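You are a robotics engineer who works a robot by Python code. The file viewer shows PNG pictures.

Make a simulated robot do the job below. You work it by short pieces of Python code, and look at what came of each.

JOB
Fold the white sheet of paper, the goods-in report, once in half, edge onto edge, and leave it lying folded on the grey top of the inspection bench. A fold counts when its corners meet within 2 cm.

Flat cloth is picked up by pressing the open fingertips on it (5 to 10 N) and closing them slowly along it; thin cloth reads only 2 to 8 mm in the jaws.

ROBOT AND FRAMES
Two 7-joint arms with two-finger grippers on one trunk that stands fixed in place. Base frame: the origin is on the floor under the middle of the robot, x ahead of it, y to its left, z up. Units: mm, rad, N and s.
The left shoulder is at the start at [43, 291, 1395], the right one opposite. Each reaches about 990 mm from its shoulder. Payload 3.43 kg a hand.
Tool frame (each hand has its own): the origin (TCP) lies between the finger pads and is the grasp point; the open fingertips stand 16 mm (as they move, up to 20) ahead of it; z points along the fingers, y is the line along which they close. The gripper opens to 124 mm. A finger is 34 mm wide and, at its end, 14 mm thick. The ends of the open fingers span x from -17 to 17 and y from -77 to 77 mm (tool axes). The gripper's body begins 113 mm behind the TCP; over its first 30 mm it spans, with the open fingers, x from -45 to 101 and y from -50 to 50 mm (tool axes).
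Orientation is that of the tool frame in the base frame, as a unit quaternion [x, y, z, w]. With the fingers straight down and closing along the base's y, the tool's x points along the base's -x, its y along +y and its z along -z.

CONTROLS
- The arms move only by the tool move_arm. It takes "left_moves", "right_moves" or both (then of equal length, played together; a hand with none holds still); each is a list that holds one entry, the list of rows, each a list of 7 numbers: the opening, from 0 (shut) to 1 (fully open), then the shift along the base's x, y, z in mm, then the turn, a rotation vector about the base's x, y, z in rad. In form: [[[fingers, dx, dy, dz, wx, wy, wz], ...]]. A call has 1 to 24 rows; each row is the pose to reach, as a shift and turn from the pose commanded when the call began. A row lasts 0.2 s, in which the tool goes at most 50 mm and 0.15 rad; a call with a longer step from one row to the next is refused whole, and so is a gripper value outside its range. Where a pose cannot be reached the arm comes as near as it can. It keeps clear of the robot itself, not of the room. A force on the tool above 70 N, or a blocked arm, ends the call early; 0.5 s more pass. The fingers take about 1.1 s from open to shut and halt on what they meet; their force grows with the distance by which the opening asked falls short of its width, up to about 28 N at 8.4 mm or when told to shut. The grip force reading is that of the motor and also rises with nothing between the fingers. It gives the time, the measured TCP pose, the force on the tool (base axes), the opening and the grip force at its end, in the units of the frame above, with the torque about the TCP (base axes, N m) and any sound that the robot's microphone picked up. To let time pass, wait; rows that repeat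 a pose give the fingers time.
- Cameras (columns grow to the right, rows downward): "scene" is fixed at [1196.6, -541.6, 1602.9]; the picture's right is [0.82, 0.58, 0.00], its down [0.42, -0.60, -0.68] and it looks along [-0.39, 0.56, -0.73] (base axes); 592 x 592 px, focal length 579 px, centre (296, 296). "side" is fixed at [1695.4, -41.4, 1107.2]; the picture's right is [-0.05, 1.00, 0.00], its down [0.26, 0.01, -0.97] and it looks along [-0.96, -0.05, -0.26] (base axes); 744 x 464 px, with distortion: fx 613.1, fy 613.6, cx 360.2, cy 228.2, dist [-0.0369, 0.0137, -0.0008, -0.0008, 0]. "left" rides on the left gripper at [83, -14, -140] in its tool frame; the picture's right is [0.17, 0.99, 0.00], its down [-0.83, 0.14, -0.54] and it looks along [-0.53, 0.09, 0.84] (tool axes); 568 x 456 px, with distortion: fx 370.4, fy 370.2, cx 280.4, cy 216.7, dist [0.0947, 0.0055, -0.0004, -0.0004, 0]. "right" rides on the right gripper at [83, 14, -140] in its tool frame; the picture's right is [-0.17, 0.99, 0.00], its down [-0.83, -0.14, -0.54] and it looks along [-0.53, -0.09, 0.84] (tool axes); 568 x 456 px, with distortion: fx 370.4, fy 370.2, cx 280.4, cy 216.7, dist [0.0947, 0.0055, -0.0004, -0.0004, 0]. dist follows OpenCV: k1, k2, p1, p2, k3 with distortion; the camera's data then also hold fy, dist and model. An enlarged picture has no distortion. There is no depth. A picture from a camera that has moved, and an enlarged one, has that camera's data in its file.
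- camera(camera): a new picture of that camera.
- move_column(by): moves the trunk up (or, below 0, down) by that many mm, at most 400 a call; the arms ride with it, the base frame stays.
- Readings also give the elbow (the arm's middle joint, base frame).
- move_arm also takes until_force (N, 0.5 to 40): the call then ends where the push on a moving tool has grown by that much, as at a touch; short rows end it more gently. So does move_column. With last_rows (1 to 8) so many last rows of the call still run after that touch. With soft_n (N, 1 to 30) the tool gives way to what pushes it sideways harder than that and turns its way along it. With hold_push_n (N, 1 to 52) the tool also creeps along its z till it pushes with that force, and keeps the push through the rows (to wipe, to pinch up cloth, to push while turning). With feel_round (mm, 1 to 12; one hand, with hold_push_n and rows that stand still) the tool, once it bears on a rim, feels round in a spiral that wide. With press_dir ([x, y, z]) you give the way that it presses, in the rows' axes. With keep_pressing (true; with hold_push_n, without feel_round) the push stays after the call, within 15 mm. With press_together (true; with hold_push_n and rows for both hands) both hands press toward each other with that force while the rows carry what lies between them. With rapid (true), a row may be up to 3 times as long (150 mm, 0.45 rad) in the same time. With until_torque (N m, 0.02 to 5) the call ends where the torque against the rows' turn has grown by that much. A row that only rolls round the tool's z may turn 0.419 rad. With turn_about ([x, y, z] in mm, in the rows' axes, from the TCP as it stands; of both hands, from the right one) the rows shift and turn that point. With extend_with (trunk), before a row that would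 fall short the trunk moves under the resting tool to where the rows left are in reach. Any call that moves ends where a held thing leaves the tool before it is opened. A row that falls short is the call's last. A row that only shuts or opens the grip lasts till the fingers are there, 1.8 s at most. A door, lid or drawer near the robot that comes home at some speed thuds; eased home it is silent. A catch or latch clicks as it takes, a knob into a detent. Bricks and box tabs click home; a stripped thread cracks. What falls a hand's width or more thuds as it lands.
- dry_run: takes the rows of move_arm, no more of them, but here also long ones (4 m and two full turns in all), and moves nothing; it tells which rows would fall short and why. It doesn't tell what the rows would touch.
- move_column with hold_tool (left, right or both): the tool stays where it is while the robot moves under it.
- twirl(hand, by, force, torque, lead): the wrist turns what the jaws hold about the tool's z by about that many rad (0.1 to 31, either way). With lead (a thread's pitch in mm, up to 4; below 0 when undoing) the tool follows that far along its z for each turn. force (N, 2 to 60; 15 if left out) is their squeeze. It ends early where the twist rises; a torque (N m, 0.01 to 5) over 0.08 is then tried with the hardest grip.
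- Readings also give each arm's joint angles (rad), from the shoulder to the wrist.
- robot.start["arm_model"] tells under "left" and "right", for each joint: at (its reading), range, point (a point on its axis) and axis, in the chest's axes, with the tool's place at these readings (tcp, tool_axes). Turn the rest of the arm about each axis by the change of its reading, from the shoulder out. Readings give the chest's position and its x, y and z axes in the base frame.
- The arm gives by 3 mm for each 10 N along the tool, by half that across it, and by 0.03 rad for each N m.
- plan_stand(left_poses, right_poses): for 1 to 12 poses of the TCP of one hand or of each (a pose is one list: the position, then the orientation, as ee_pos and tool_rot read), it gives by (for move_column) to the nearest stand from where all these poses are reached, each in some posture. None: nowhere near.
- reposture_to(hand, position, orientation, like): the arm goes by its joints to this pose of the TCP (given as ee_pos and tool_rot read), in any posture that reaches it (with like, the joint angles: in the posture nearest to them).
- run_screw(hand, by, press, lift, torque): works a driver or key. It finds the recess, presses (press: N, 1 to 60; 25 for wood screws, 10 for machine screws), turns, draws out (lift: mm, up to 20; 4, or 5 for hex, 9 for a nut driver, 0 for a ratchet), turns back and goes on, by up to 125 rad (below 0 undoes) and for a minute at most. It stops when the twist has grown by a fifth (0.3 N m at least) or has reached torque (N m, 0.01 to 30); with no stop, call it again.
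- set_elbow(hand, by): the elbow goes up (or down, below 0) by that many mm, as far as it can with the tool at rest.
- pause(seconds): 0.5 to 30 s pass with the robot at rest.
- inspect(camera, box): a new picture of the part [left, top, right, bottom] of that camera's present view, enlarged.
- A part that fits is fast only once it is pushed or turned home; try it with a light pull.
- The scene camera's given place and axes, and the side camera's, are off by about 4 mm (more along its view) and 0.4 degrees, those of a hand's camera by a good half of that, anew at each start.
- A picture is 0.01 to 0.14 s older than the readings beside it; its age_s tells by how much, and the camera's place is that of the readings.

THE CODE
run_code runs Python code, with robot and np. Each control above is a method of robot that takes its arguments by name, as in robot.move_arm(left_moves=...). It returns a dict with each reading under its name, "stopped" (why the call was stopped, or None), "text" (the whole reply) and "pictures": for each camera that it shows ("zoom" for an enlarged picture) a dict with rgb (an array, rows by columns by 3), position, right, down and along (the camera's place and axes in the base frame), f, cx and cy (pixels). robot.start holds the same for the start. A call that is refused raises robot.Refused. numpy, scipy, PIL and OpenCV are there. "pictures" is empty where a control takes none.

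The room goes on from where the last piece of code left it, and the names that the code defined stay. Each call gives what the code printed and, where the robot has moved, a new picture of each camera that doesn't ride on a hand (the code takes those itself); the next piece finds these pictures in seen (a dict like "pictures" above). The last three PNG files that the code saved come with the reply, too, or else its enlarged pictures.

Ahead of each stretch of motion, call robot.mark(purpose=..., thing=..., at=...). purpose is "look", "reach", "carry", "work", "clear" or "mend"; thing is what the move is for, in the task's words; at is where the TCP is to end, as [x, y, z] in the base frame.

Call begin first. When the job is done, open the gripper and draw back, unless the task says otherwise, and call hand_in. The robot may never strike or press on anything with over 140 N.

Request:
begin()

```text
The code runs in /workdir/runs/start0.
time_s: 0.0
left_ee_pos: [496.5, 126.5, 1091.4]
left_tool_rot: [0.0, 1.0, 0.0, 0.001]
left_force: [-0.5, 0.2, 0.7]
left_torque: [0.02, -0.03, 0.0]
left_opening: 123.9
left_gripper_force: 0.0
left_joint angles: [2.005, 0.344, -1.705, 1.77, -1.459, 0.112, 2.995]
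left_elbow: [413.2, 393.3, 1445.2]
right_ee_pos: [636.8, -312.5, 986.6]
right_tool_rot: [0.0, 1.0, 0.0, 0.0]
right_force: [-0.7, 1.0, -0.1]
right_torque: [0.0, 0.02, 0.0]
right_opening: 124.1
right_gripper_force: 0.1
right_joint angles: [1.864, 0.473, -1.89, 1.138, -1.278, 0.131, 2.255]
right_elbow: [399.2, -439.7, 1381.2]
trunk travel left (down, up): [-541.0, 50.0]
chest position: [23.0, -0.7, 1400.3]
chest axes: [[0.9567, 0.0, -0.2911], [0.0, 1.0, 0.0], [0.2911, 0.0, 0.9567]]
at 0 s; pictures: scene, side
```

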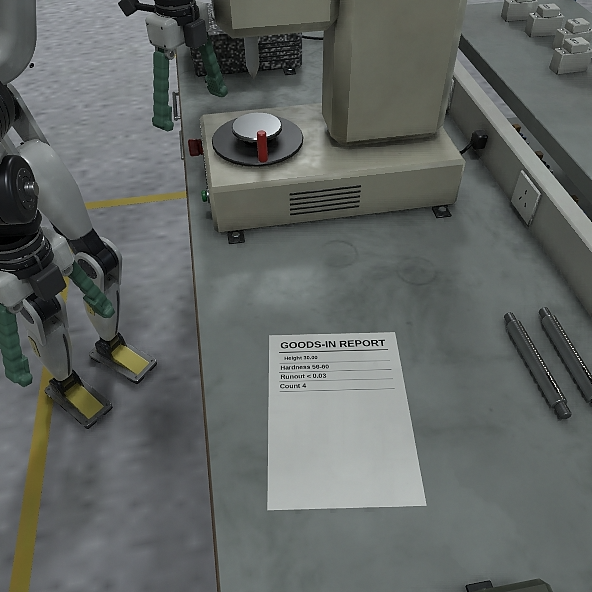

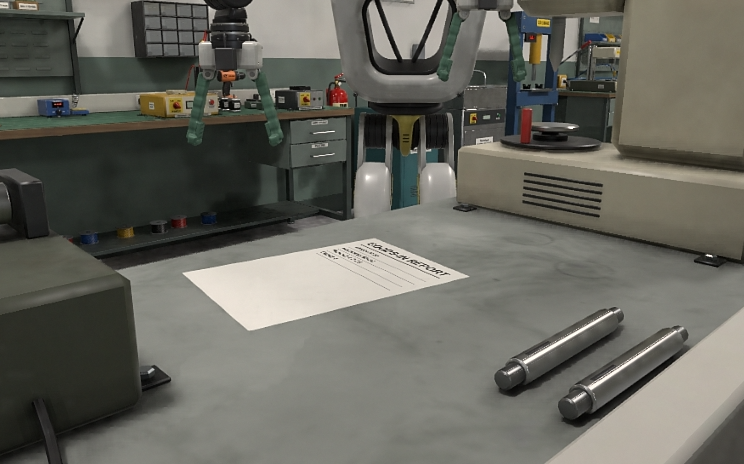

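```python
print(robot.start.keys())
for k,v in robot.start['pictures'].items():
    print(k,{a:(b if a!='rgb' else b.shape) for a,b in v.items()})
print(robot.start['arm_model'])
print(robot.start['text'])
z1=robot.inspect(camera='scene',box=[230,300,460,530])
z2=robot.inspect(camera='side',box=[160,180,490,386])
print({a:(b if a!='rgb' else b.shape) for a,b in z1['pictures']['zoom'].items()})
print({a:(b if a!='rgb' else b.shape) for a,b in z2['pictures']['zoom'].items()})
```

```text
dict_keys(['stopped', 'text', 'time_s', 'left_ee_pos', 'left_tool_rot', 'left_force', 'left_torque', 'left_opening', 'left_gripper_force', 'left_joint angles', 'left_elbow', 'right_ee_pos', 'right_tool_rot', 'right_force', 'right_torque', 'right_opening', 'right_gripper_force', 'right_joint angles', 'right_elbow', 'trunk travel left (down, up)', 'chest position', 'chest axes', 'pictures', 'arm_model'])
scene {'position': array([1196.6, -541.6, 1602.9]), 'right': array([0.818 , 0.5752, 0.    ]), 'down': array([ 0.421 , -0.5987, -0.6814]), 'along': array([-0.392 ,  0.5574, -0.7319]), 'f': 579.4, 'cx': 296.0, 'cy': 296.0, 'age_s': 0.032, 'rgb': (592, 592, 3)}
right {'position': array([ 553.1, -299.8, 1125. ]), 'right': array([ 1.659e-01,  9.862e-01, -3.000e-04]), 'down': array([ 0.8294, -0.1394,  0.541 ]), 'along': array([ 0.5334, -0.09  , -0.841 ]), 'f': 370.4, 'cx': 280.4, 'cy': 216.7, 'fy': 370.2, 'dist': array([ 0.0947,  0.0055, -0.0004, -0.0004,  0.    ]), 'model': 'radial', 'age_s': 0.044, 'rgb': (456, 568, 3)}
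left {'position': array([ 415.1,  112.8, 1229.9]), 'right': array([-1.667e-01,  9.860e-01, -6.000e-04]), 'down': array([0.831 , 0.1408, 0.5381]), 'along': array([ 0.5307,  0.0892, -0.8428]), 'f': 370.4, 'cx': 280.4, 'cy': 216.7, 'fy': 370.2, 'dist': array([ 0.0947,  0.0055, -0.0004, -0.0004,  0.    ]), 'model': 'radial', 'age_s': 0.045, 'rgb': (456, 568, 3)}
side {'position': array([1695.4,  -41.4, 1107.2]), 'right': array([-0.0537,  0.9986,  0.    ]), 'down': array([ 0.2573,  0.0138, -0.9662]), 'along': array([-0.9648, -0.0519, -0.2577]), 'f': 613.1, 'cx': 360.2, 'cy': 228.2, 'fy': 613.6, 'dist': array([-0.0369,  0.0137, -0.0008, -0.0008,  0.    ]), 'model': 'radial', 'age_s': 0.045, 'rgb': (464, 744, 3)}
{'left': {'at': [2.00538, 0.34383, -1.70466, 1.76976, -1.45997, 0.11135, 2.99429], 'range': [[-1.15192, 2.96706], [-0.40143, 2.56563], [-2.56563, 2.56563], [0.03491, 2.51327], [-1.46608, 1.46608], [-2.00713, 2.00713], [-3.00197, 3.00197]], 'point': [[20.0, 216.1, 0.0], [20.0, 291.0, 0.0], [118.6, 329.9, 45.8], [360.1, 390.7, 153.2], [439.7, 125.6, 149.5], [471.3, 126.9, 75.8], [487.4, 126.9, 23.2]], 'axis': [[0.0, -1.0, 0.0], [-0.4211, 0.0, 0.907], [-0.854, -0.337, -0.3964], [0.3765, 0.1256, -0.9179], [-0.9081, -0.146, -0.3925], [-0.1405, 0.9892, -0.0428], [-0.2911, 0.0001, 0.9567]], 'slides': [False, False, False, False, False, False, False], 'tcp': [542.7, 126.9, -158.6], 'tool_axes': [[-0.9567, 0.0, -0.2911], [0.0, 1.0, -0.0001], [0.2911, -0.0001, -0.9567]]}, 'right': {'at': [1.86471, 0.47333, -1.89019, 1.13813, -1.27741, 0.13055, 2.25531], 'range': [[-1.15192, 2.96706], [-0.40143, 2.56563], [-2.56563, 2.56563], [0.03491, 2.51327], [-1.46608, 1.46608], [-2.00713, 2.00713], [-3.00197, 3.00197]], 'point': [[20.0, -216.0, 0.0], [20.0, -291.0, 0.0], [118.3, -343.6, 29.8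], [364.0, -439.2, 93.6], [606.4, -305.5, 89.5], [635.9, -313.6, 15.3], [652.0, -313.6, -37.3]], 'axis': [[0.0, -1.0, 0.0], [0.2897, 0.0, -0.9571], [0.8519, -0.4558, 0.2578], [-0.138, 0.2795, 0.9502], [0.5616, -0.7681, 0.3075], [0.741, 0.6323, 0.2261], [0.2919, -0.0001, -0.9565]], 'slides': [False, False, False, False, False, False, False], 'tcp': [707.4, -313.6, -219.1], 'tool_axes': [[-0.9565, 0.0, -0.2919], [0.0001, 1.0, -0.0001], [0.2919, -0.0001, -0.9565]]}}
time_s: 0.0
left_ee_pos: [496.5, 126.5, 1091.4]
left_tool_rot: [0.0, 1.0, 0.0, 0.001]
left_force: [-0.5, 0.2, 0.7]
left_torque: [0.02, -0.03, 0.0]
left_opening: 123.9
left_gripper_force: 0.0
left_joint angles: [2.005, 0.344, -1.705, 1.77, -1.459, 0.112, 2.995]
left_elbow: [413.2, 393.3, 1445.2]
right_ee_pos: [636.8, -312.5, 986.6]
right_tool_rot: [0.0, 1.0, 0.0, 0.0]
right_force: [-0.7, 1.0, -0.1]
right_torque: [0.0, 0.02, 0.0]
right_opening: 124.1
right_gripper_force: 0.1
right_joint angles: [1.864, 0.473, -1.89, 1.138, -1.278, 0.131, 2.255]
right_elbow: [399.2, -439.7, 1381.2]
trunk travel left (down, up): [-541.0, 50.0]
chest position: [23.0, -0.7, 1400.3]
chest axes: [[0.9567, 0.0, -0.2911], [0.0, 1.0, 0.0], [0.2911, 0.0, 0.9567]]
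{'position': array([1196.6, -541.6, 1602.9]), 'right': array([0.818 , 0.5752, 0.    ]), 'down': array([ 0.421 , -0.5987, -0.6814]), 'along': array([-0.392 ,  0.5574, -0.7319]), 'f': 1491.3, 'cx': 169.9, 'cy': -10.3, 'age_s': 0.032, 'rgb': (592, 592, 3)}
{'position': array([1695.4,  -41.4, 1107.2]), 'right': array([-0.0537,  0.9986,  0.    ]), 'down': array([ 0.2573,  0.0138, -0.9662]), 'along': array([-0.9648, -0.0519, -0.2577]), 'f': 1368.1, 'cx': 451.0, 'cy': 107.6, 'age_s': 0.045, 'rgb': (462, 744, 3)}
at 0 s; pictures: 002_zoom.png, 003_zoom.png
```

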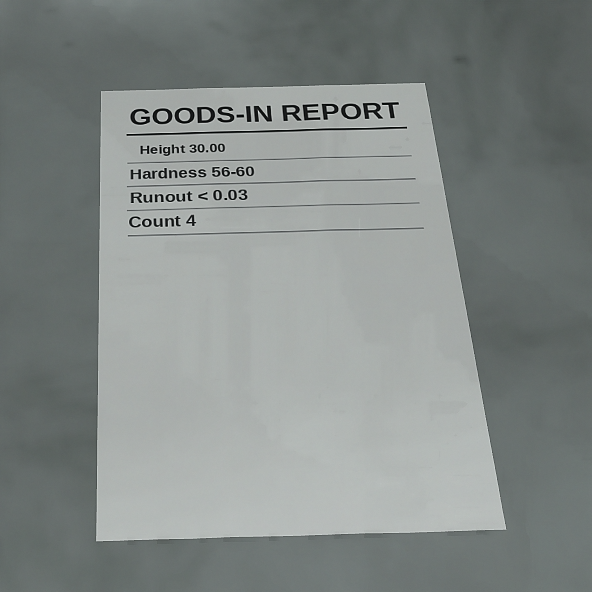

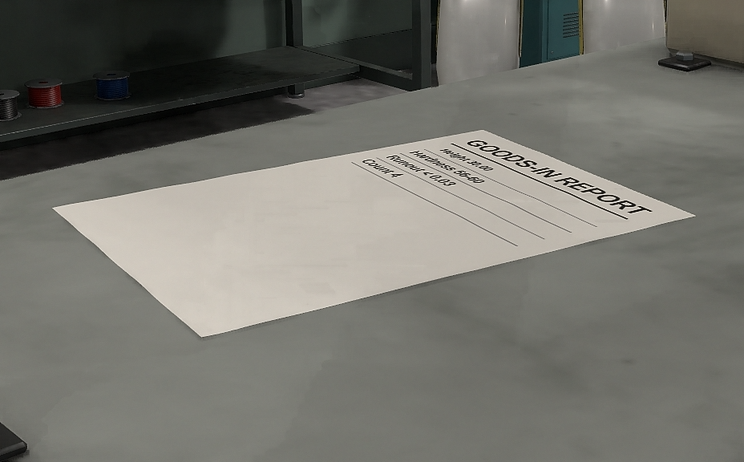

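```python
import cv2
from PIL import Image
def ray(p,u,v):
    if 'dist' in p and p.get('dist') is not None:
        K=np.array([[p['f'],0,p['cx']],[0,p.get('fy',p['f']),p['cy']],[0,0,1]])
        x,y=cv2.undistortPoints(np.array([[[u,v]]],float),K,np.array(p['dist'],float))[0,0]
    else:
        x=(u-p['cx'])/p['f'];y=(v-p['cy'])/p.get('fy',p['f'])
    d=np.array(p['along'])+x*np.array(p['right'])+y*np.array(p['down'])
    return np.array(p['position'],float),d/np.linalg.norm(d)
def tri(*rs):
    A=np.zeros((3,3));b=np.zeros(3)
    for o,d in rs:
        M=np.eye(3)-np.outer(d,d);A+=M;b+=M@o
    X=np.linalg.solve(A,b)
    return X,[np.linalg.norm(np.cross(X-o,d)) for o,d in rs]
def onz(p,u,v,z):
    o,d=ray(p,u,v);return o+d*(z-o[2])/d[2]
def proj(p,X):
    X=np.array(X,float)-p['position']
    c=np.array([X@p['right'],X@p['down'],X@p['along']])
    x,y=c[0]/c[2],c[1]/c[2]
    if 'dist' in p:
        k1,k2,p1,p2,k3=p['dist'];r2=x*x+y*y;s=1+k1*r2+k2*r2*r2
        x,y=x*s+2*p1*x*y+p2*(r2+2*x*x),y*s+p1*(r2+2*y*y)+2*p2*x*y
    return np.array([p['cx']+p['f']*x,p['cy']+p.get('fy',p['f'])*y])
np.set_printoptions(precision=1,suppress=True)
A=z1['pictures']['zoom'];B=z2['pictures']['zoom']
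pa=[(101.3,91),(425.5,83),(506.5,529.5),(96.3,541)]
pb=[(484,129.5),(696,215.3),(202.5,337),(52.5,208.5)]
C=[]
for a,b in zip(pa,pb):
    X,e=tri(ray(A,*a),ray(B,*b));print(X,e);C.append(X)
for i in range(4):print(np.linalg.norm(C[i]-C[(i+1)%4]))
z0=np.mean([c[2] for c in C])
S=robot.start['pictures']['scene']
for uv in [(219,590),(206,430),(196,300),(188,200)]:print(onz(S,*uv,z0))
for k in ['left','right']:
    Image.fromarray(robot.start['pictures'][k]['rgb']).save(k+'.png')
```

```text
[810.1 -68.2 854.7] [np.float64(1.7572839456113247), np.float64(1.7572839456113964)]
[979.3  54.6 856.6] [np.float64(0.1495175951683985), np.float64(0.14951759516827257)]
[1153.8 -180.6  856.6] [np.float64(2.154193932048646), np.float64(2.154193932048498)]
[ 984.7 -305.1  854.5] [np.float64(2.609152838292419), np.float64(2.6091528382924314)]
209.01687142353816
292.77571496758384
210.00778936791335
294.24230778467535
[ 997.5 -418.7  855.6]
[ 842.3 -264.7  855.6]
[658.6 -81.  855.6]
[455.1 121.7 855.6]
at 0 s; pictures: left.png, right.png
```

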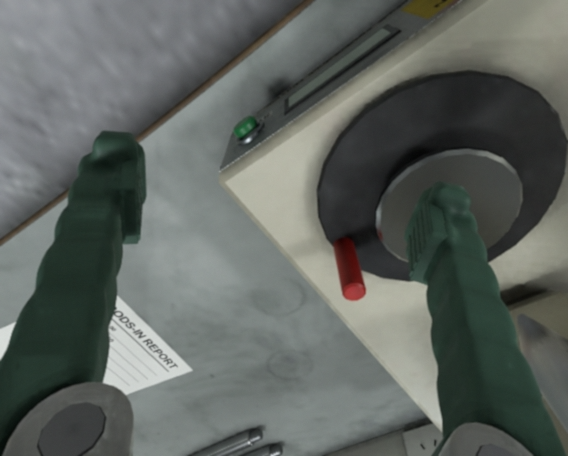

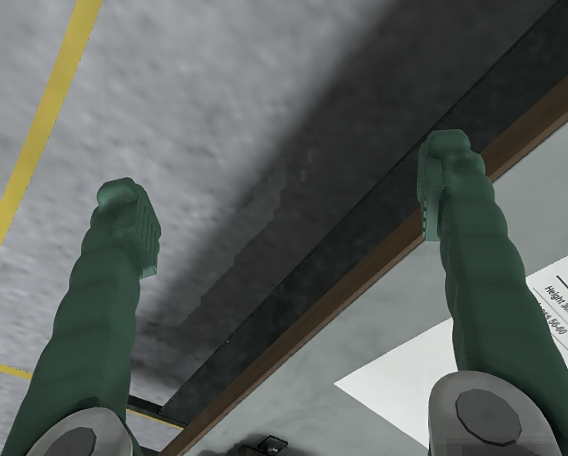

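```python
g1=robot.inspect(camera='side',box=[160,0,320,160])
g2=robot.inspect(camera='side',box=[170,250,300,340])
g3=robot.inspect(camera='scene',box=[0,210,180,400])
```

```text
at 0 s; pictures: 004_zoom.png, 005_zoom.png, 006_zoom.png
```

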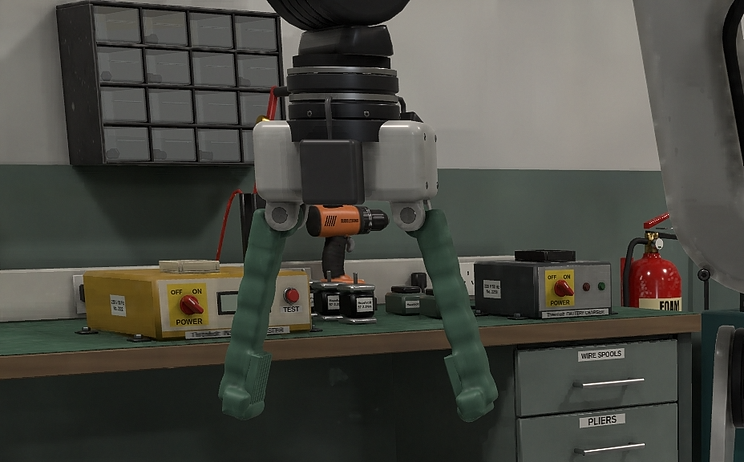

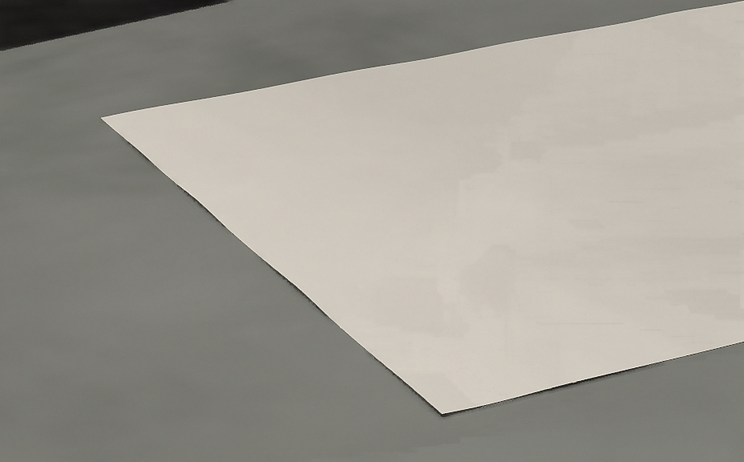

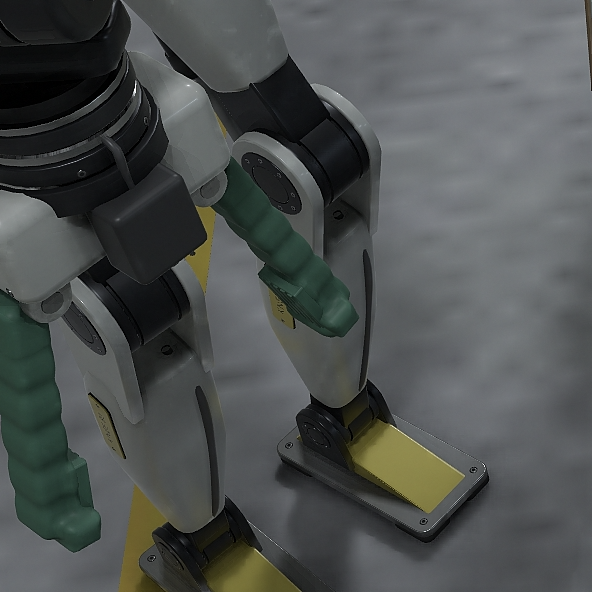

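```python
g4=robot.inspect(camera='side',box=[420,0,744,280])
g5=robot.inspect(camera='scene',box=[100,0,480,260])
g6=robot.inspect(camera='right',box=[140,60,568,456])
```

```text
at 0 s; pictures: 007_zoom.png, 008_zoom.png, 009_zoom.png
```

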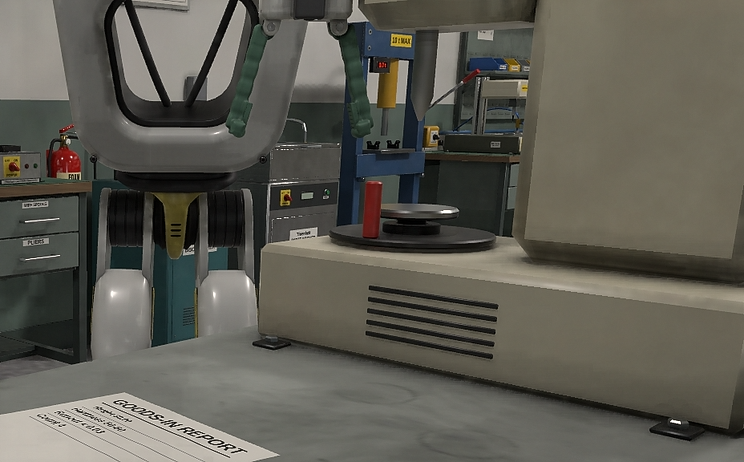

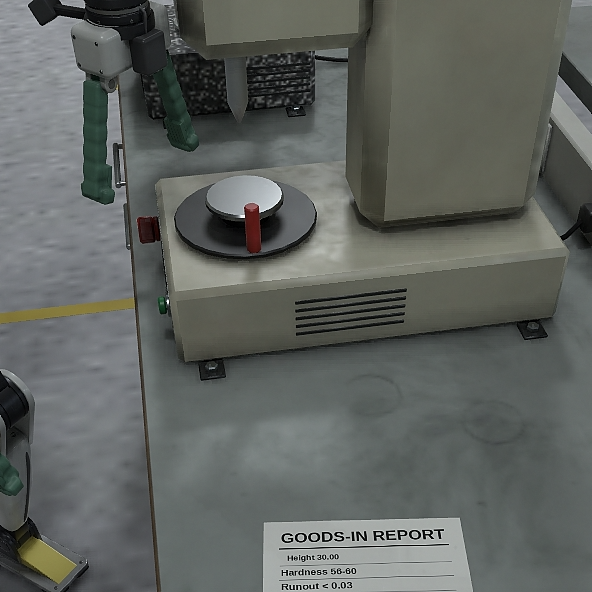

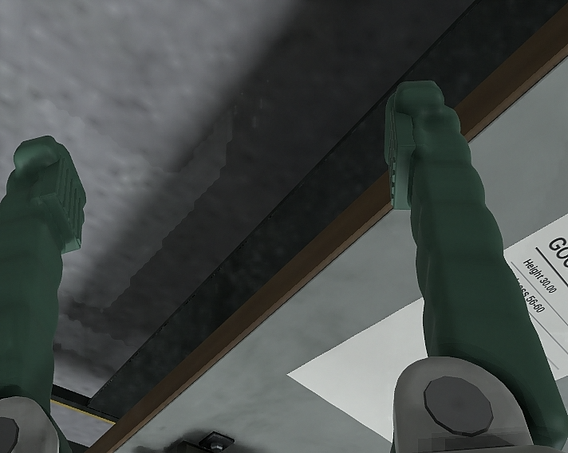

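```python
from scipy.spatial.transform import Rotation as Rot
G4=g4['pictures']['zoom'];G5=g5['pictures']['zoom'];G6=g6['pictures']['zoom']
SD=robot.start['pictures']['side'];RH=robot.start['pictures']['right'];LH=robot.start['pictures']['left']
U=np.array([1,-1,0])/2**.5;V=np.array([1,1,0])/2**.5;Z=np.array([0,0,1.])
def uv(X):return np.array([X@U,X@V,X[2]])
def xyz(u,v,z):return u*U+v*V+z*Z
for n,a,b in [('foot1',(212,369),(271,341)),('foot2',(533,327),(678,423)),('red top',(252,207),(373,182)),('indenter',(239,123),(420,121)),('head corner',(205,57),(380,29)),('base top corner',(174,297),(263,250)),('col corner',(383,222),(532,258))]:
    X,e=tri(ray(G5,*a),ray(G4,*b));print(n,X,uv(X),np.round(e,1))
print('edge right cam',[uv(onz(G6,*p,854.5)) for p in [(568,56),(470,142),(390,208),(113,452)]])
print('edge scene',[uv(onz(S,*p,854.5)) for p in [(219,590),(207,430),(197,300),(188,200)]])
print('edge side',[uv(onz(B,*p,854.5)) for p in [(0,177),(300,118),(660,46)]])
print('BL right cam',onz(G6,287,374,855.5),'TR left cam',onz(LH,192,371,855.5))
print('corners',[uv(c) for c in C])
print('dark machine foot',uv(onz(S,480,587,856)),uv(onz(SD,155,378,856)),uv(onz(SD,140,402,856)))
print('rods',uv(onz(S,508,316,868)),uv(onz(S,563,412,868)))
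```

```text
foot1 [613.2  87.1 860. ] [372.  495.2 860. ] [1.4 1.4]
foot2 [906.5 382.  865.1] [370.9 911.1 865.1] [1.4 1.4]
red top [ 607.3  188.4 1033.6] [ 296.2  562.7 1033.6] [0.4 0.4]
indenter [ 546.5  247.4 1095.3] [ 211.5  561.4 1095.3] [0.9 0.9]
head corner [ 546.8  196.7 1190.8] [ 247.6  525.7 1190.8] [1.6 1.6]
base top corner [570.7  79.4 955.5] [347.4 459.7 955.5] [0.5 0.5]
col corner [701.6 330.1 970.4] [262.7 729.5 970.4] [3.8 3.8]
edge right cam [array([546. , 399.6, 854.5]), array([619.7, 399.7, 854.5]), array([691.5, 396.8, 854.5]), array([1145.2,  396.4,  854.5])]
edge scene [array([1001.1,  409.2,  854.5]), array([782.4, 409.8, 854.5]), array([522.3, 410.1, 854.5]), array([234.3, 407.7, 854.5])]
edge side [array([905.6, 403.8, 854.5]), array([692.2, 415.2, 854.5]), array([323.3, 431.6, 854.5])]
BL right cam [ 965.6 -305.3  855.5] TR left cam [961.4  62.5 855.5]
corners [array([621.1, 524.6, 854.7]), array([653.9, 731.1, 856.6]), array([943.5, 688.2, 856.6]), array([912. , 480.5, 854.5])]
dark machine foot [1052.   718.1  856. ] [1049.1  714.6  856. ] [1074.   743.1  856. ]
rods [661.3 923.4 868. ] [850.1 925.1 868. ]
at 0 s; pictures: none, as the robot has not moved
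```

```python
def Rfrom(zdir,ydir):
    z=np.array(zdir,float);z/=np.linalg.norm(z)
    y=np.array(ydir,float);y-=z*(y@z);y/=np.linalg.norm(y)
    return Rot.from_matrix(np.c_[np.cross(y,z),y,z])
def pose(p,R):return [float(a) for a in list(p)+list(R.as_quat())]
Rd=Rfrom([0,0,-1],[0,1,0])
r=robot.plan_stand(right_poses=[pose([880,-120,870],Rd)])
print(r)
import time
t=time.time()
for x in [700,750,800,850,900,950,1000]:
    out=[]
    for tilt in [0,0.35,0.7]:
        R=Rfrom([np.sin(tilt),0,-np.cos(tilt)],[0,1,0])
        out.append(robot.plan_stand(right_poses=[pose([x,-150,870],R)]).get('by'))
    print(x,out,time.time()-t)
```

```text
{'stopped': None, 'text': 'by: None', 'by': None, 'pictures': {}}
700 [-400.0, -100.0, -100.0] 0.437896728515625
750 [-400.0, -200.0, -100.0] 0.9391827583312988
800 [None, -400.0, -200.0] 1.419137716293335
850 [None, -400.0, -300.0] 1.8890469074249268
900 [None, -400.0, -500.0] 2.346193552017212
950 [None, None, -500.0] 2.8156309127807617
1000 [None, None, -500.0] 3.264664649963379
at 0 s; pictures: scene, side
```

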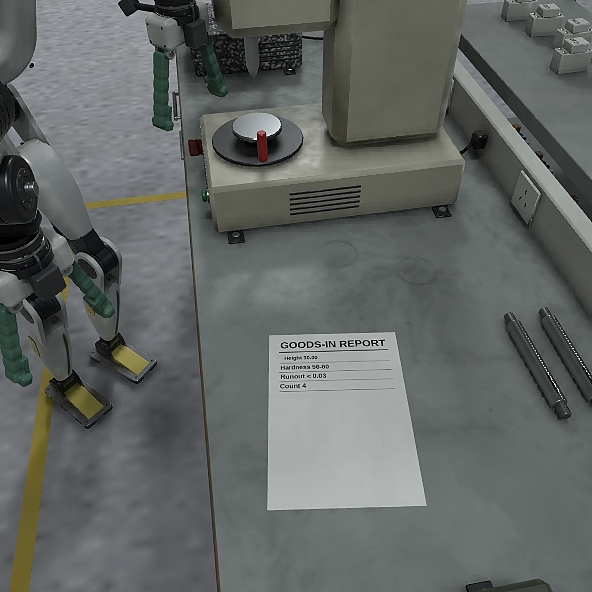

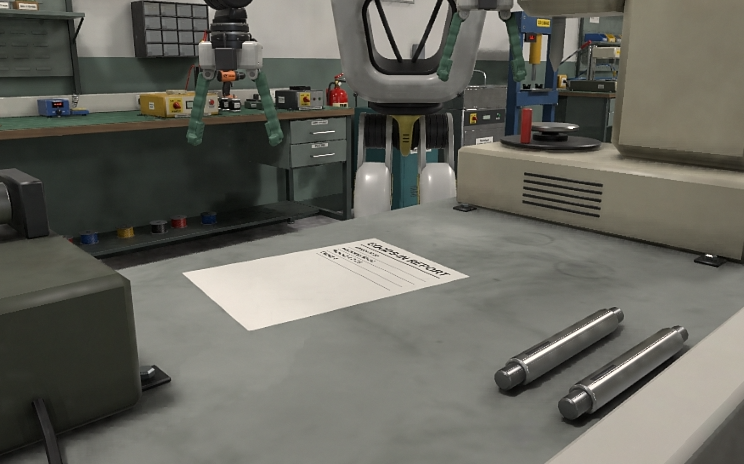

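```python
from scipy.optimize import least_squares
AM=robot.start['arm_model']
def fk(side,q,cp,ca):
    m=AM[side];R=np.eye(3);t=np.zeros(3);pts=[]
    for i in range(7):
        p=np.array(m['point'][i]);a=np.array(m['axis'][i]);a=a/np.linalg.norm(a)
        pts.append(R@p+t)
        Ri=Rot.from_rotvec(a*(q[i]-m['at'][i])).as_matrix()
        t=R@(p-Ri@p)+t;R=R@Ri
    tcp=R@np.array(m['tcp'])+t
    Rt=R@np.array(m['tool_axes']).T
    Cm=np.array(ca).T
    return cp+Cm@tcp,Cm@Rt,np.array([cp+Cm@p for p in pts])
cp0=np.array(robot.start['chest position']);ca0=np.array(robot.start['chest axes'])
for s in ['left','right']:
    p,R,pts=fk(s,robot.start[s+'_joint angles'],cp0,ca0);print(p,np.round(R,2).tolist());print(np.array([uv(a) for a in pts]))
def ik(side,p,R,q0,cp,ca,w=0.5,elbow=None,we=0.01):
    rg=np.array(AM[side]['range']);q0=np.clip(q0,rg[:,0]+1e-3,rg[:,1]-1e-3)
    def f(q):
        pp,RR,pts=fk(side,q,cp,ca)
        r=[pp-p,200*Rot.from_matrix(RR@R.as_matrix().T).as_rotvec(),w*(q-q0)]
        if elbow is not None:r.append(we*(pts[3]-elbow))
        return np.concatenate(r)
    s=least_squares(f,q0,bounds=(rg[:,0],rg[:,1]))
    return s.x,np.linalg.norm(s.fun[:6])
d=robot.dry_run(right_moves=[[[1,100,100,-50,0,-0.5,0],[1,280,200,-110,0,-0.8,0]]]);print(d)
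# precise corners
def corner_zoom(cam,px,h=24):
    return robot.inspect(camera=cam,box=[int(px[0]-h),int(px[1]-h),int(px[0]+h),int(px[1]+h)])['pictures']['zoom']
def quad(p,thr=None,seed=None):
    g=cv2.GaussianBlur(p['rgb'].mean(2).astype(np.float32),(0,0),0.8)
    return g
print(A['rgb'][300,300],A['rgb'][300,30],B['rgb'][250,300],B['rgb'][400,300])
```

```text
[ 495.7  126.  1090.3] [[-1.0, -0.0, -0.0], [-0.0, 1.0, -0.0], [0.0, -0.0, -1.0]]
[[-122.5  182.1 1394.5]
 [-175.5  235.1 1394.5]
 [-126.9  338.7 1409.6]
 [  15.6  567.2 1441.9]
 [ 256.1  432.8 1415.1]
 [ 261.4  439.9 1335.3]
 [ 261.5  439.9 1280.3]]
[ 635.6 -314.1  984.4] [[-1.0, -0.0, -0.0], [-0.0, 1.0, 0.0], [0.0, 0.0, -1.0]]
[[ 183.  -123.4 1394.5]
 [ 236.1 -176.5 1394.5]
 [ 345.9 -141.  1394.3]
 [ 592.8  -29.2 1383.6]
 [ 661.3  228.5 1309. ]
 [ 671.6  227.4 1229.5]
 [ 671.7  227.4 1174.5]]
{'stopped': None, 'text': 'right hand would fall short: row 2 (row 2: joint 3 at its end (1 is at the shoulder); short by 76.0 mm and 0.105 rad; the last pose is in reach with the trunk moved by -200.0 mm; with extend_with the robot looks for a place from which the rows are in reach)', 'right hand would fall short': 'row 2 (row 2: joint 3 at its end (1 is at the shoulder); short by 76.0 mm and 0.105 rad; the last pose is in reach with the trunk moved by -200.0 mm; with extend_with the robot looks for a place from which the rows are in reach)', 'pictures': {}}
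[170 174 173] [ 98 105 103] [197 190 180] [124 124 116]
at 0 s; pictures: scene, side
```

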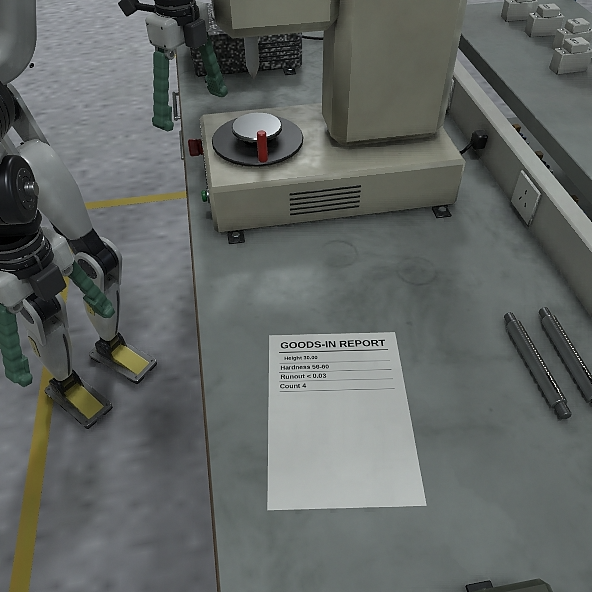

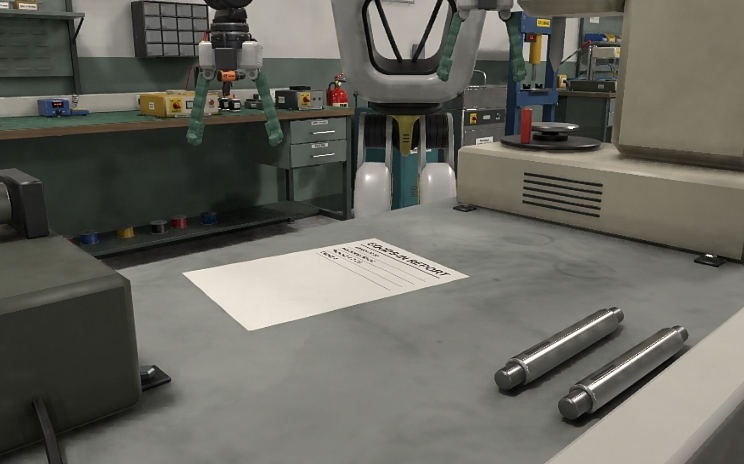

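```python
from scipy.ndimage import map_coordinates
def edge_pts(p,a,b,n=25,w=5,lo=0.08,hi=0.92,sign=0):
    g=cv2.GaussianBlur(p['rgb'].astype(np.float32).mean(2),(0,0),0.8)
    a=np.array(a,float);b=np.array(b,float);d=(b-a)/np.linalg.norm(b-a);nn=np.array([-d[1],d[0]])
    out=[];s=np.arange(-w,w+.01,0.25)
    for t in np.linspace(lo,hi,n):
        c=a+t*(b-a);pr=0
        for k in (-2,-1,0,1,2):
            P=c+k*d+s[:,None]*nn;pr=pr+map_coordinates(g,[P[:,1],P[:,0]],order=1,mode='nearest')
        gr=np.gradient(pr);gr=np.abs(gr) if sign==0 else sign*gr
        i=np.argmax(gr);j=slice(max(i-4,0),i+5);ww=np.clip(gr[j],0,None)**2
        out.append(c+nn*(s[j]@ww/ww.sum()))
    return np.array(out)
def fitline(P):
    c=P.mean(0);d=np.linalg.svd(P-c)[2][0];return c,d
def inter(l1,l2):
    t=np.linalg.solve(np.c_[l1[1],-l2[1]],l2[0]-l1[0]);return l1[0]+t[0]*l1[1]
def refine(p,cs,w=5):
    L=[fitline(edge_pts(p,cs[i],cs[(i+1)%4],w=w)) for i in range(4)]
    return [inter(L[i-1],L[i]) for i in range(4)]
ra=refine(A,pa);rb=refine(B,pb);print(ra,rb)
def adj(p,d):
    q=dict(p);R=Rot.from_rotvec(d[3:]).as_matrix()
    q['position']=np.array(p['position'])+d[:3]
    for k in('right','down','along'):q[k]=R@np.array(p[k])
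    return q
obs_pts=[[('scene',G5,(252,207)),('side',G4,(373,182)),('left',LH,(353.5,291))],
 [('scene',G5,(239,123)),('side',G4,(420,121))],
 [('scene',G5,(212,369)),('side',G4,(271,340))],
 [('scene',G5,(533,327)),('side',G4,(678,423))]]
names=['scene','side','left','right']
def sheet(cx,cy,ang,z,W=210,L=297):
    w=np.array([np.cos(ang),np.sin(ang),0]);l=np.array([np.sin(ang),-np.cos(ang),0]);c=np.array([cx,cy,z])
    return [c-w*W/2-l*L/2,c+w*W/2-l*L/2,c+w*W/2+l*L/2,c-w*W/2+l*L/2]
def res(x,zfix=None):
    D={n:x[6*i:6*i+6] for i,n in enumerate(names)};r=[]
    for n in names:
        k=1 if n in('scene','side') else .55
        r+=list(D[n][:3]/(3*k))+list(D[n][3:]/(0.0045*k))
    cs=sheet(*x[24:28])
    for c,a,b in zip(cs,ra,rb):
        r+=list((proj(adj(A,D['scene']),c)-a)/0.8)+list((proj(adj(B,D['side']),c)-b)/1.2)
    r+=list((proj(adj(G6,D['right']),cs[3])-(287,374))/1.2)+list((proj(adj(LH,D['left']),cs[1])-(192.5,371))/1.2)
    for j,ob in enumerate(obs_pts):
        X=x[28+3*j:31+3*j]
        for n,p,px in ob:r+=list((proj(adj(p,D[n]),X)-px)/2)
    if zfix:r.append((x[27]-zfix)/0.5)
    return np.array(r)
x0=np.r_[np.zeros(24),982,-125,0.63,852,607,188,1033,546,247,1095,613,87,860,906,382,860]
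s=least_squares(res,x0,x_scale='jac');print(s.cost,s.x[24:28],np.degrees(s.x[26]))
cov=np.linalg.inv(s.jac.T@s.jac);print(np.sqrt(np.diag(cov))[24:28])
D={n:s.x[6*i:6*i+6] for i,n in enumerate(names)}
for n in names:print(n,D[n][:3],np.degrees(D[n][3:])*10)
CS=sheet(*s.x[24:28]);print([uv(c) for c in CS]);zt=s.x[27]
e1=robot.inspect(camera='scene',box=[170,400,270,500])['pictures']['zoom']
e2=robot.inspect(camera='scene',box=[150,230,250,330])['pictures']['zoom']
```

```text
[array([100.6,  90.6]), array([424.4,  82.3]), array([505.8, 529.2]), array([ 95.7, 540.7])] [array([482.5, 129.1]), array([695.6, 215.1]), array([201. , 337.3]), array([ 51.6, 207.1])]
5.936513278999158 [ 971.4 -123.1    0.6  851.4] 36.48144218275685
[2.2 1.4 0.  1.9]
scene [-3.8  2.5 -2.6] [-0.7  4.8 -0.1]
side [ 1.6  1.3 -0.3] [ 0.9 -0.5 -0.3]
left [ 0.1 -1.4  0.1] [-0.6 -0.1 -0.9]
right [0.5 0.2 0.8] [ 0.1 -0.6  0.1]
[array([611.5, 518. , 851.4]), array([642.6, 725.7, 851.4]), array([936.4, 681.7, 851.4]), array([905.3, 474. , 851.4])]
at 0 s; pictures: 035_zoom.png, 036_zoom.png
```

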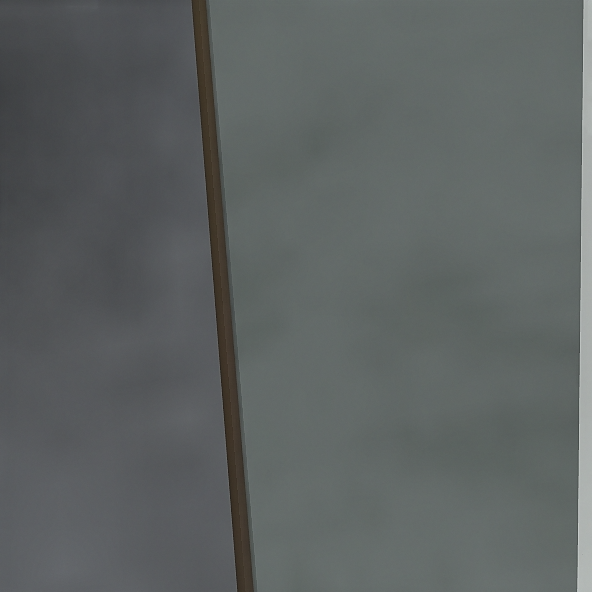

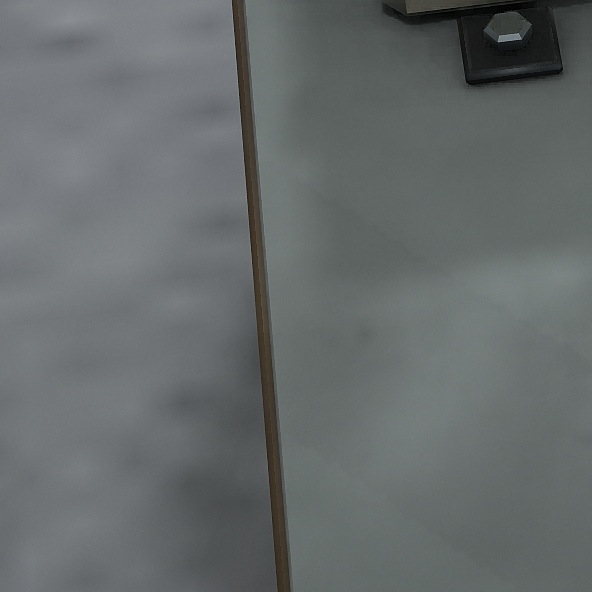

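```python
for p,pts in [(e1,[(191,0),(206,0),(237,591),(253,591)]),(e2,[(232,0),(245,0),(278,591),(291,591)])]:
    print([uv(onz(adj(p,D['scene']),*q,850)) for q in pts])
print([uv(onz(adj(G6,D['right']),*p,850)) for p in [(568,56),(470,142),(390,208),(113,452)]])
print([uv(onz(adj(B,D['side']),*p,850)) for p in [(0,177),(300,118),(660,46)]])
for j in range(4):print(uv(s.x[28+3*j:31+3*j]))
def dirs(az):
    return np.array([np.cos(az),np.sin(az),0]),np.array([np.sin(az),-np.cos(az),0])
def tilted(az,tilt,spin=0):
    h=np.array([np.cos(az),np.sin(az),0]);y=np.array([-np.sin(az),np.cos(az),0])
    return Rfrom(h*np.sin(tilt)-Z*np.cos(tilt),y)*Rot.from_rotvec([0,0,spin])
qR=np.array(robot.start['right_joint angles']);qL=np.array(robot.start['left_joint angles'])
np.set_printoptions(precision=2,suppress=True,linewidth=160)
w0,l0=dirs(s.x[26])
for drop in [200,250,300]:
    cp=cp0-[0,0,drop];print('drop',drop)
    P=CS[0]+80*l0+60*w0+[0,0,20]
    for az in [0.2,0.4]:
      for tl in [0.7,0.85]:
        q,e=ik('right',P,tilted(az,tl),qR,cp,ca0);print(' slide',P,az,tl,q,round(e,1),uv(fk('right',q,cp,ca0)[2][3]))
```

```text
[array([718.4, 400. , 850. ]), array([719.1, 403.8, 850. ]), array([877.6, 400.4, 850. ]), array([878.2, 404. , 850. ])]
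[array([314.4, 399.3, 850. ]), array([315.2, 403.6, 850. ]), array([577.3, 399.9, 850. ]), array([578. , 403.5, 850. ])]
[array([545.2, 404.8, 850. ]), array([620.4, 404.9, 850. ]), array([693.6, 401.9, 850. ]), array([1157.1,  401.9,  850. ])]
[array([901.4, 397.4, 850. ]), array([685.2, 408.7, 850. ]), array([311. , 424.9, 850. ])]
[ 282.9  558.  1031.5]
[ 200.   557.6 1094.6]
[359.6 489.3 857.3]
[356.6 909.  859.6]
drop 200
 slide [894.49 -94.82 871.39] 0.2 0.7 [ 1.67 -0.12 -0.85  0.18 -0.61 -0.55  1.02] 0.1 [ 451.28  139.35 1139.66]
 slide [894.49 -94.82 871.39] 0.2 0.85 [ 1.81  0.05 -1.97  0.69 -0.53 -0.17  2.1 ] 0.0 [ 499.8   103.49 1161.01]
 slide [894.49 -94.82 871.39] 0.4 0.7 [ 1.82 -0.11 -2.3   0.33 -0.48  0.39  2.13] 0.0 [ 458.26  136.86 1155.59]
 slide [894.49 -94.82 871.39] 0.4 0.85 [ 1.8   0.1  -1.95  0.68 -0.45  0.    1.91] 0.0 [ 514.86   87.98 1157.08]
drop 250
 slide [894.49 -94.82 871.39] 0.2 0.7 [ 1.77 -0.12 -1.06  0.18 -0.78 -0.44  1.26] 0.1 [ 451.4   143.36 1124.44]
 slide [894.49 -94.82 871.39] 0.2 0.85 [ 1.89  0.08 -1.93  0.76 -0.61 -0.17  2.12] 0.0 [ 508.64   96.95 1143.04]
 slide [894.49 -94.82 871.39] 0.4 0.7 [ 1.91 -0.06 -2.15  0.41 -0.61  0.34  2.03] 0.0 [ 470.46  130.31 1142.66]
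 slide [894.49 -94.82 871.39] 0.4 0.85 [ 1.88  0.14 -1.92  0.75 -0.52 -0.01  1.92] 0.0 [ 524.21   80.43 1138.87]
drop 300
 slide [894.49 -94.82 871.39] 0.2 0.7 [ 1.99 -0.12 -2.13  0.41 -0.76  0.24  2.18] 0.0 [ 453.18  141.49 1123.11]
 slide [894.49 -94.82 871.39] 0.2 0.85 [ 1.97  0.09 -1.9   0.79 -0.68 -0.15  2.13] 0.0 [ 511.01   93.07 1122.93]
 slide [894.49 -94.82 871.39] 0.4 0.7 [ 1.99 -0.05 -2.13  0.44 -0.67  0.36  2.02] 0.0 [ 472.62  127.23 1123.92]
 slide [894.49 -94.82 871.39] 0.4 0.85 [ 1.95  0.15 -1.89  0.79 -0.6   0.01  1.94] 0.0 [ 527.07   76.09 1118.61]
at 0 s; pictures: none, as the robot has not moved
```

```python
ZT=850.
boxes={'head':([140,500,1178],[260,850,1600]),'indenter':([186,544,1090],[214,572,1180]),'handle':([272,547,960],[294,569,1034]),
       'wheel':([110,468,950],[290,648,1008]),'base':([60,450,850],[340,950,956])}
def clear(pts,tcp):
    P=[uv(a) for a in list(pts[1:])+[tcp]]
    P=[P[0]]+P[2:]
    S_=np.concatenate([np.linspace(P[i],P[i+1],25) for i in range(len(P)-1)])
    return {k:int(np.linalg.norm(np.maximum(np.maximum(np.array(lo)-S_,S_-np.array(hi)),0),axis=1).min()) for k,(lo,hi) in boxes.items()}
def interp(p0,R0,p1,R1,n):
    rv=(R1*R0.inv()).as_rotvec()
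    return [(p0+(p1-p0)*t,Rot.from_rotvec(rv*t)*R0) for t in np.linspace(0,1,n+1)[1:]]
def track(side,q,path,cp,show=3,ca=None):
    ca=ca0 if ca is None else ca
    for i,(p,R) in enumerate(path):
        q,e=ik(side,p,R,q,cp,ca,w=2.0);t,_,pts=fk(side,q,cp,ca)
        if i%show==show-1 or i==len(path)-1:print('  ',i,q,round(e,1),np.round(uv(pts[3])),clear(pts,t) if side=='left' else '')
    return q
pL=np.array(robot.start['left_ee_pos']);RL=Rot.from_quat(robot.start['left_tool_rot'])
pR=np.array(robot.start['right_ee_pos']);RR=Rot.from_quat(robot.start['right_tool_rot'])
cp3=cp0-[0,0,300]
RLw=tilted(-0.05,0.45)
print('left out');q=track('left',qL,interp(pL,RL,xyz(610,420,1200),RLw,9),cp0,1)
print('left in');q=track('left',q,interp(xyz(610,420,900),RLw,xyz(598,500,873),RLw,3),cp3,1)
TL1=xyz(570,400,ZT);BL1=TL1+297*l0
Rs=tilted(0.3,0.85);Ps=CS[0]+150*l0+60*w0+[0,0,21]
print('right');q=track('right',qR,interp(pR,RR,Ps,Rs,9),cp3)
Pe=Ps+TL1-CS[0];q=track('right',q,interp(Ps,Rs,Pe,Rs,3),cp3)
Rg=Rfrom(w0,-Z);Pg=BL1-17*l0+15*w0
print('grasp');q=track('right',q,interp(Pe,Rs,Pg,Rg,12),cp3)
arc=[(BL1+15*w0-l0*(17+263*(1-np.cos(a))/2)+Z*(140*np.sin(a)+25*a/np.pi),Rot.from_rotvec(-w0*a)*Rg) for a in np.linspace(0,np.pi,22)[1:]]
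print('arc');q=track('right',q,arc,cp3)
Rc=tilted(0.45,0.8,np.pi);print('crease');Pc=TL1+140*l0+105*w0+Z*25
q=track('right',q,interp(*arc[-1],Pc,Rc,12)+interp(Pc,Rc,Pc+85*w0,Rc,3),cp3)
```

```text
left out
   0 [ 2.03  0.27 -1.71  1.67 -1.45  0.1   2.97] 0.0 [  40.  550. 1452.] {'head': 4, 'indenter': 136, 'handle': 129, 'wheel': 100, 'base': 147}
   1 [ 2.05  0.18 -1.71  1.57 -1.44  0.08  2.94] 0.0 [  64.  530. 1461.] {'head': 6, 'indenter': 164, 'handle': 144, 'wheel': 122, 'base': 160}
   2 [ 2.07  0.1  -1.73  1.45 -1.43  0.08  2.9 ] 0.0 [  87.  508. 1470.] {'head': 15, 'indenter': 195, 'handle': 169, 'wheel': 152, 'base': 176}
   3 [ 2.1   0.01 -1.74  1.32 -1.4   0.07  2.86] 0.0 [ 109.  483. 1477.] {'head': 27, 'indenter': 228, 'handle': 198, 'wheel': 186, 'base': 199}
   4 [ 2.11 -0.08 -1.77  1.17 -1.38  0.08  2.8 ] 0.0 [ 130.  454. 1482.] {'head': 47, 'indenter': 263, 'handle': 231, 'wheel': 222, 'base': 228}
   5 [ 2.13 -0.18 -1.81  1.   -1.35  0.1   2.73] 0.0 [ 151.  420. 1485.] {'head': 80, 'indenter': 299, 'handle': 266, 'wheel': 259, 'base': 259}
   6 [ 2.14 -0.31 -1.87  0.78 -1.31  0.15  2.65] 0.0 [ 173.  377. 1482.] {'head': 123, 'indenter': 335, 'handle': 303, 'wheel': 298, 'base': 293}
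   7 [ 2.16 -0.4  -1.98  0.64 -1.22  0.23  2.64] 6.9 [ 185.  344. 1480.] {'head': 155, 'indenter': 360, 'handle': 337, 'wheel': 333, 'base': 325}
   8 [ 2.11 -0.4  -1.85  0.59 -1.19  0.06  2.56] 22.8 [ 187.  345. 1470.] {'head': 155, 'indenter': 351, 'handle': 367, 'wheel': 365, 'base': 355}
left in
   0 [ 2.15 -0.4  -2.07  0.6  -1.08  0.25  2.65] 19.3 [ 185.  347. 1174.] {'head': 153, 'indenter': 197, 'handle': 244, 'wheel': 204, 'base': 211}
   1 [ 2.16 -0.4  -2.25  0.61 -0.97  0.39  2.73] 16.2 [ 184.  350. 1175.] {'head': 148, 'indenter': 193, 'handle': 232, 'wheel': 193, 'base': 203}
   2 [ 2.16 -0.4  -2.41  0.6  -0.86  0.51  2.8 ] 13.4 [ 184.  354. 1171.] {'head': 139, 'indenter': 186, 'handle': 217, 'wheel': 179, 'base': 198}
right
   2 [ 2.31  0.32 -2.04  1.03 -1.25  0.39  2.22] 0.0 [ 546.   -0. 1243.] 
   5 [ 2.17  0.25 -2.03  0.9  -0.92  0.2   2.17] 0.0 [ 543.   36. 1193.] 
   8 [ 1.94  0.04 -2.1   0.46 -0.52  0.22  2.05] 0.0 [ 500.  105. 1107.] 
   2 [ 2.12  0.49 -2.08  1.36 -0.54 -0.19  2.17] 0.0 [ 591.  -42. 1167.] 
grasp
   2 [ 2.12  0.56 -2.25  1.46 -0.18 -0.38  1.73] 0.0 [ 602.  -71. 1159.] 
   5 [ 2.07  0.59 -2.45  1.41  0.28 -0.4   1.22] 0.0 [ 609.  -84. 1136.] 
   8 [ 1.93  0.59 -2.57  1.17  0.69 -0.22  0.81] 0.0 [ 611.  -83. 1089.] 
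   11 [ 1.64  0.51 -2.5   0.56  0.99  0.12  0.67] 0.0 [591. -63. 993.] 
arc
   2 [ 1.89  0.6  -2.57  0.92  0.9   0.06  0.1 ] 0.0 [ 612.  -89. 1074.] 
   5 [ 2.07  0.67 -2.57  1.22  0.79 -0.   -0.47] 0.0 [ 616. -116. 1132.] 
   8 [ 2.2   0.7  -2.57  1.46  0.71 -0.12 -1.02] 0.0 [ 612. -132. 1168.] 
   11 [ 2.24  0.69 -2.57  1.65  0.7  -0.26 -1.55] 0.0 [ 609. -131. 1183.] 
   14 [ 2.21  0.65 -2.57  1.76  0.76 -0.39 -2.1 ] 0.0 [ 608. -113. 1175.] 
   17 [ 2.1   0.59 -2.57  1.78  0.86 -0.47 -2.66] 0.0 [ 608.  -87. 1144.] 
   20 [ 2.02  0.54 -2.57  1.7   0.84 -0.44 -3.  ] 24.0 [ 606.  -68. 1119.] 
crease
   2 [ 2.03  0.55 -2.45  1.73  0.6  -0.64 -2.62] 0.0 [ 605.  -67. 1125.] 
   5 [ 2.06  0.56 -2.23  1.67  0.05 -0.61 -2.  ] 0.0 [ 604.  -68. 1140.] 
   8 [ 2.05  0.51 -2.04  1.46 -0.37 -0.36 -1.5 ] 0.0 [ 596.  -47. 1146.] 
   11 [ 2.02  0.39 -1.91  1.08 -0.62  0.01 -1.22] 0.0 [ 578.   -2. 1141.] 
   14 [ 1.94 -0.01 -2.11  0.37 -0.54  0.4  -1.2 ] 0.1 [ 485.  119. 1105.]
at 0 s; pictures: none, as the robot has not moved
```

```python
from scipy.interpolate import CubicSpline, PchipInterpolator
from scipy.spatial.transform import RotationSpline, Slerp
ST=dict(robot.start)
def cur(side):return np.array(ST[side+'_ee_pos'],float),Rot.from_quat(ST[side+'_tool_rot'])
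def rows(side,path,grip,base=None):
    p0,R0=base or cur(side);g=np.broadcast_to(grip,len(path))
    return [[[float(g[i])]+[float(a) for a in p-p0]+[float(a) for a in (R*R0.inv()).as_rotvec()] for i,(p,R) in enumerate(path)]]
def ease(n,k=0.6):
    t=np.linspace(0,1,n+1)[1:];return t-k*np.sin(2*np.pi*t)/(2*np.pi)
def spline(ts,ps,Rs,tt):
    f=CubicSpline(ts,np.array(ps),bc_type='natural') if len(ts)>2 else (lambda t:np.array(ps[0])+(np.array(ps[1])-ps[0])*t)
    sl=Slerp(ts,Rot.concatenate(Rs))
    return [(np.array(f(t)),sl(min(t,1.0))) for t in tt]
def steps(side,path):
    P=[cur(side)]+path
    return max(np.linalg.norm(P[i+1][0]-P[i][0]) for i in range(len(path))),max((P[i+1][1]*P[i][1].inv()).magnitude() for i in range(len(path)))
def show(r):
    ST.update({k:v for k,v in r.items() if k!='pictures'})
    print('stopped',r.get('stopped'),'t',r.get('time_s'))
    for s_ in('left','right'):
        if s_+'_ee_pos' in r:
            print(s_,'uv',np.round(uv(np.array(r[s_+'_ee_pos'])),1),'F',r[s_+'_force'],'T',r[s_+'_torque'],'open',r[s_+'_opening'],r[s_+'_gripper_force'],'q',r[s_+'_joint angles'],'elbow',np.round(uv(np.array(r[s_+'_elbow']))))
    ex=[k for k in r if k not in robot.start]
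    if ex:print({k:r[k] for k in ex})
RLw=tilted(-0.1,0.5);PLw=xyz(572,436,1050)
n=11;tt=ease(n,0.5)
pathL=spline([0,0.5,1],[pL,xyz(415,415,1112),PLw],[RL,tilted(-0.03,0.16),RLw],tt)
PRw=np.array([790,-225,965.]);RRw=tilted(0.2,0.72)
pathR=spline([0,1],[pR,PRw],[RR,RRw],tt)
print(steps('left',pathL),steps('right',pathR))
q=track('left',qL,pathL,cp0,1)
for dz in(100,200,300):q=track('left',q,pathL[-1:],cp0-[0,0,dz],1)
q=track('left',q,interp(PLw,RLw,xyz(573,500,873),RLw,3),cp3,1)
q=track('right',qR,pathR,cp0,4)
mL=rows('left',pathL,np.clip(1-np.arange(1,n+1)/7,0,1));mR=rows('right',pathR,np.clip(1-0.6*np.arange(1,n+1)/6,0.4,1))
print(robot.dry_run(left_moves=mL,right_moves=mR)['text'])
```

```text
(np.float64(42.509853677726426), 0.08928553402574549) (np.float64(24.12847760949955), 0.10128088720686997)
   0 [ 2.01  0.31 -1.7   1.74 -1.46  0.11  2.99] 0.0 [  26.  560. 1446.] {'head': 3, 'indenter': 123, 'handle': 125, 'wheel': 92, 'base': 139}
   1 [ 2.02  0.27 -1.7   1.69 -1.46  0.1   2.99] 0.0 [  40.  551. 1450.] {'head': 4, 'indenter': 137, 'handle': 132, 'wheel': 98, 'base': 145}
   2 [ 2.03  0.21 -1.71  1.62 -1.45  0.1   2.97] 0.0 [  58.  536. 1455.] {'head': 7, 'indenter': 158, 'handle': 142, 'wheel': 110, 'base': 151}
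   3 [ 2.05  0.13 -1.72  1.52 -1.44  0.09  2.94] 0.0 [  81.  516. 1459.] {'head': 12, 'indenter': 186, 'handle': 160, 'wheel': 131, 'base': 159}
   4 [ 2.05  0.04 -1.74  1.38 -1.41  0.08  2.89] 0.0 [ 106.  491. 1461.] {'head': 22, 'indenter': 219, 'handle': 183, 'wheel': 157, 'base': 170}
   5 [ 2.05 -0.05 -1.78  1.25 -1.36  0.05  2.84] 0.0 [ 128.  465. 1458.] {'head': 36, 'indenter': 252, 'handle': 207, 'wheel': 184, 'base': 183}
   6 [ 2.03 -0.13 -1.83  1.13 -1.28 -0.01  2.79] 0.0 [ 146.  443. 1448.] {'head': 57, 'indenter': 280, 'handle': 231, 'wheel': 211, 'base': 197}
   7 [ 2.   -0.2  -1.88  1.02 -1.2  -0.05  2.74] 0.0 [ 160.  422. 1434.] {'head': 77, 'indenter': 279, 'handle': 253, 'wheel': 236, 'base': 213}
   8 [ 1.97 -0.25 -1.93  0.91 -1.13 -0.07  2.69] 0.0 [ 171.  404. 1420.] {'head': 96, 'indenter': 274, 'handle': 272, 'wheel': 257, 'base': 227}
   9 [ 1.94 -0.3  -1.97  0.82 -1.08 -0.08  2.65] 0.0 [ 179.  388. 1408.] {'head': 111, 'indenter': 272, 'handle': 285, 'wheel': 271, 'base': 240}
   10 [ 1.91 -0.34 -2.    0.73 -1.04 -0.08  2.62] 0.0 [ 185.  375. 1397.] {'head': 125, 'indenter': 271, 'handle': 294, 'wheel': 280, 'base': 250}
   0 [ 2.08 -0.32 -1.91  0.78 -1.16  0.    2.62] 0.0 [ 178.  376. 1358.] {'head': 123, 'indenter': 245, 'handle': 294, 'wheel': 280, 'base': 250}
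   0 [ 2.23 -0.36 -1.88  0.67 -1.26  0.15  2.55] 0.0 [ 174.  352. 1310.] {'head': 148, 'indenter': 232, 'handle': 294, 'wheel': 280, 'base': 250}
   0 [ 2.51 -0.4  -2.27  0.74 -1.02  0.64  2.78] 6.2 [ 150.  316. 1285.] {'head': 183, 'indenter': 252, 'handle': 290, 'wheel': 276, 'base': 247}
   0 [ 2.41 -0.39 -2.3   0.75 -0.98  0.57  2.79] 0.0 [ 161.  332. 1256.] {'head': 167, 'indenter': 225, 'handle': 272, 'wheel': 257, 'base': 227}
   1 [ 2.32 -0.35 -2.31  0.8  -0.93  0.46  2.81] 0.0 [ 165.  356. 1230.] {'head': 143, 'indenter': 193, 'handle': 251, 'wheel': 232, 'base': 205}
   2 [ 2.22 -0.33 -2.35  0.79 -0.87  0.39  2.81] 0.0 [ 170.  373. 1196.] {'head': 124, 'indenter': 170, 'handle': 216, 'wheel': 184, 'base': 182}
   3 [ 1.84  0.49 -1.87  1.22 -1.09 -0.04  2.26] 0.0 [ 595.  -36. 1376.] 
   7 [ 1.76  0.49 -1.9   1.24 -0.69 -0.29  2.12] 0.0 [ 593.  -36. 1347.] 
   10 [ 1.72  0.46 -1.93  1.21 -0.5  -0.35  2.03] 0.0 [ 588.  -31. 1331.] 
left hand would fall short: row 8 (row 8: the arm would meet the robot's body; short by 10.0 mm and 0.017 rad; another posture of the arm reaches the last pose; with extend_with the robot looks for a place from which the rows are in reach)
at 0 s; pictures: scene, side
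```

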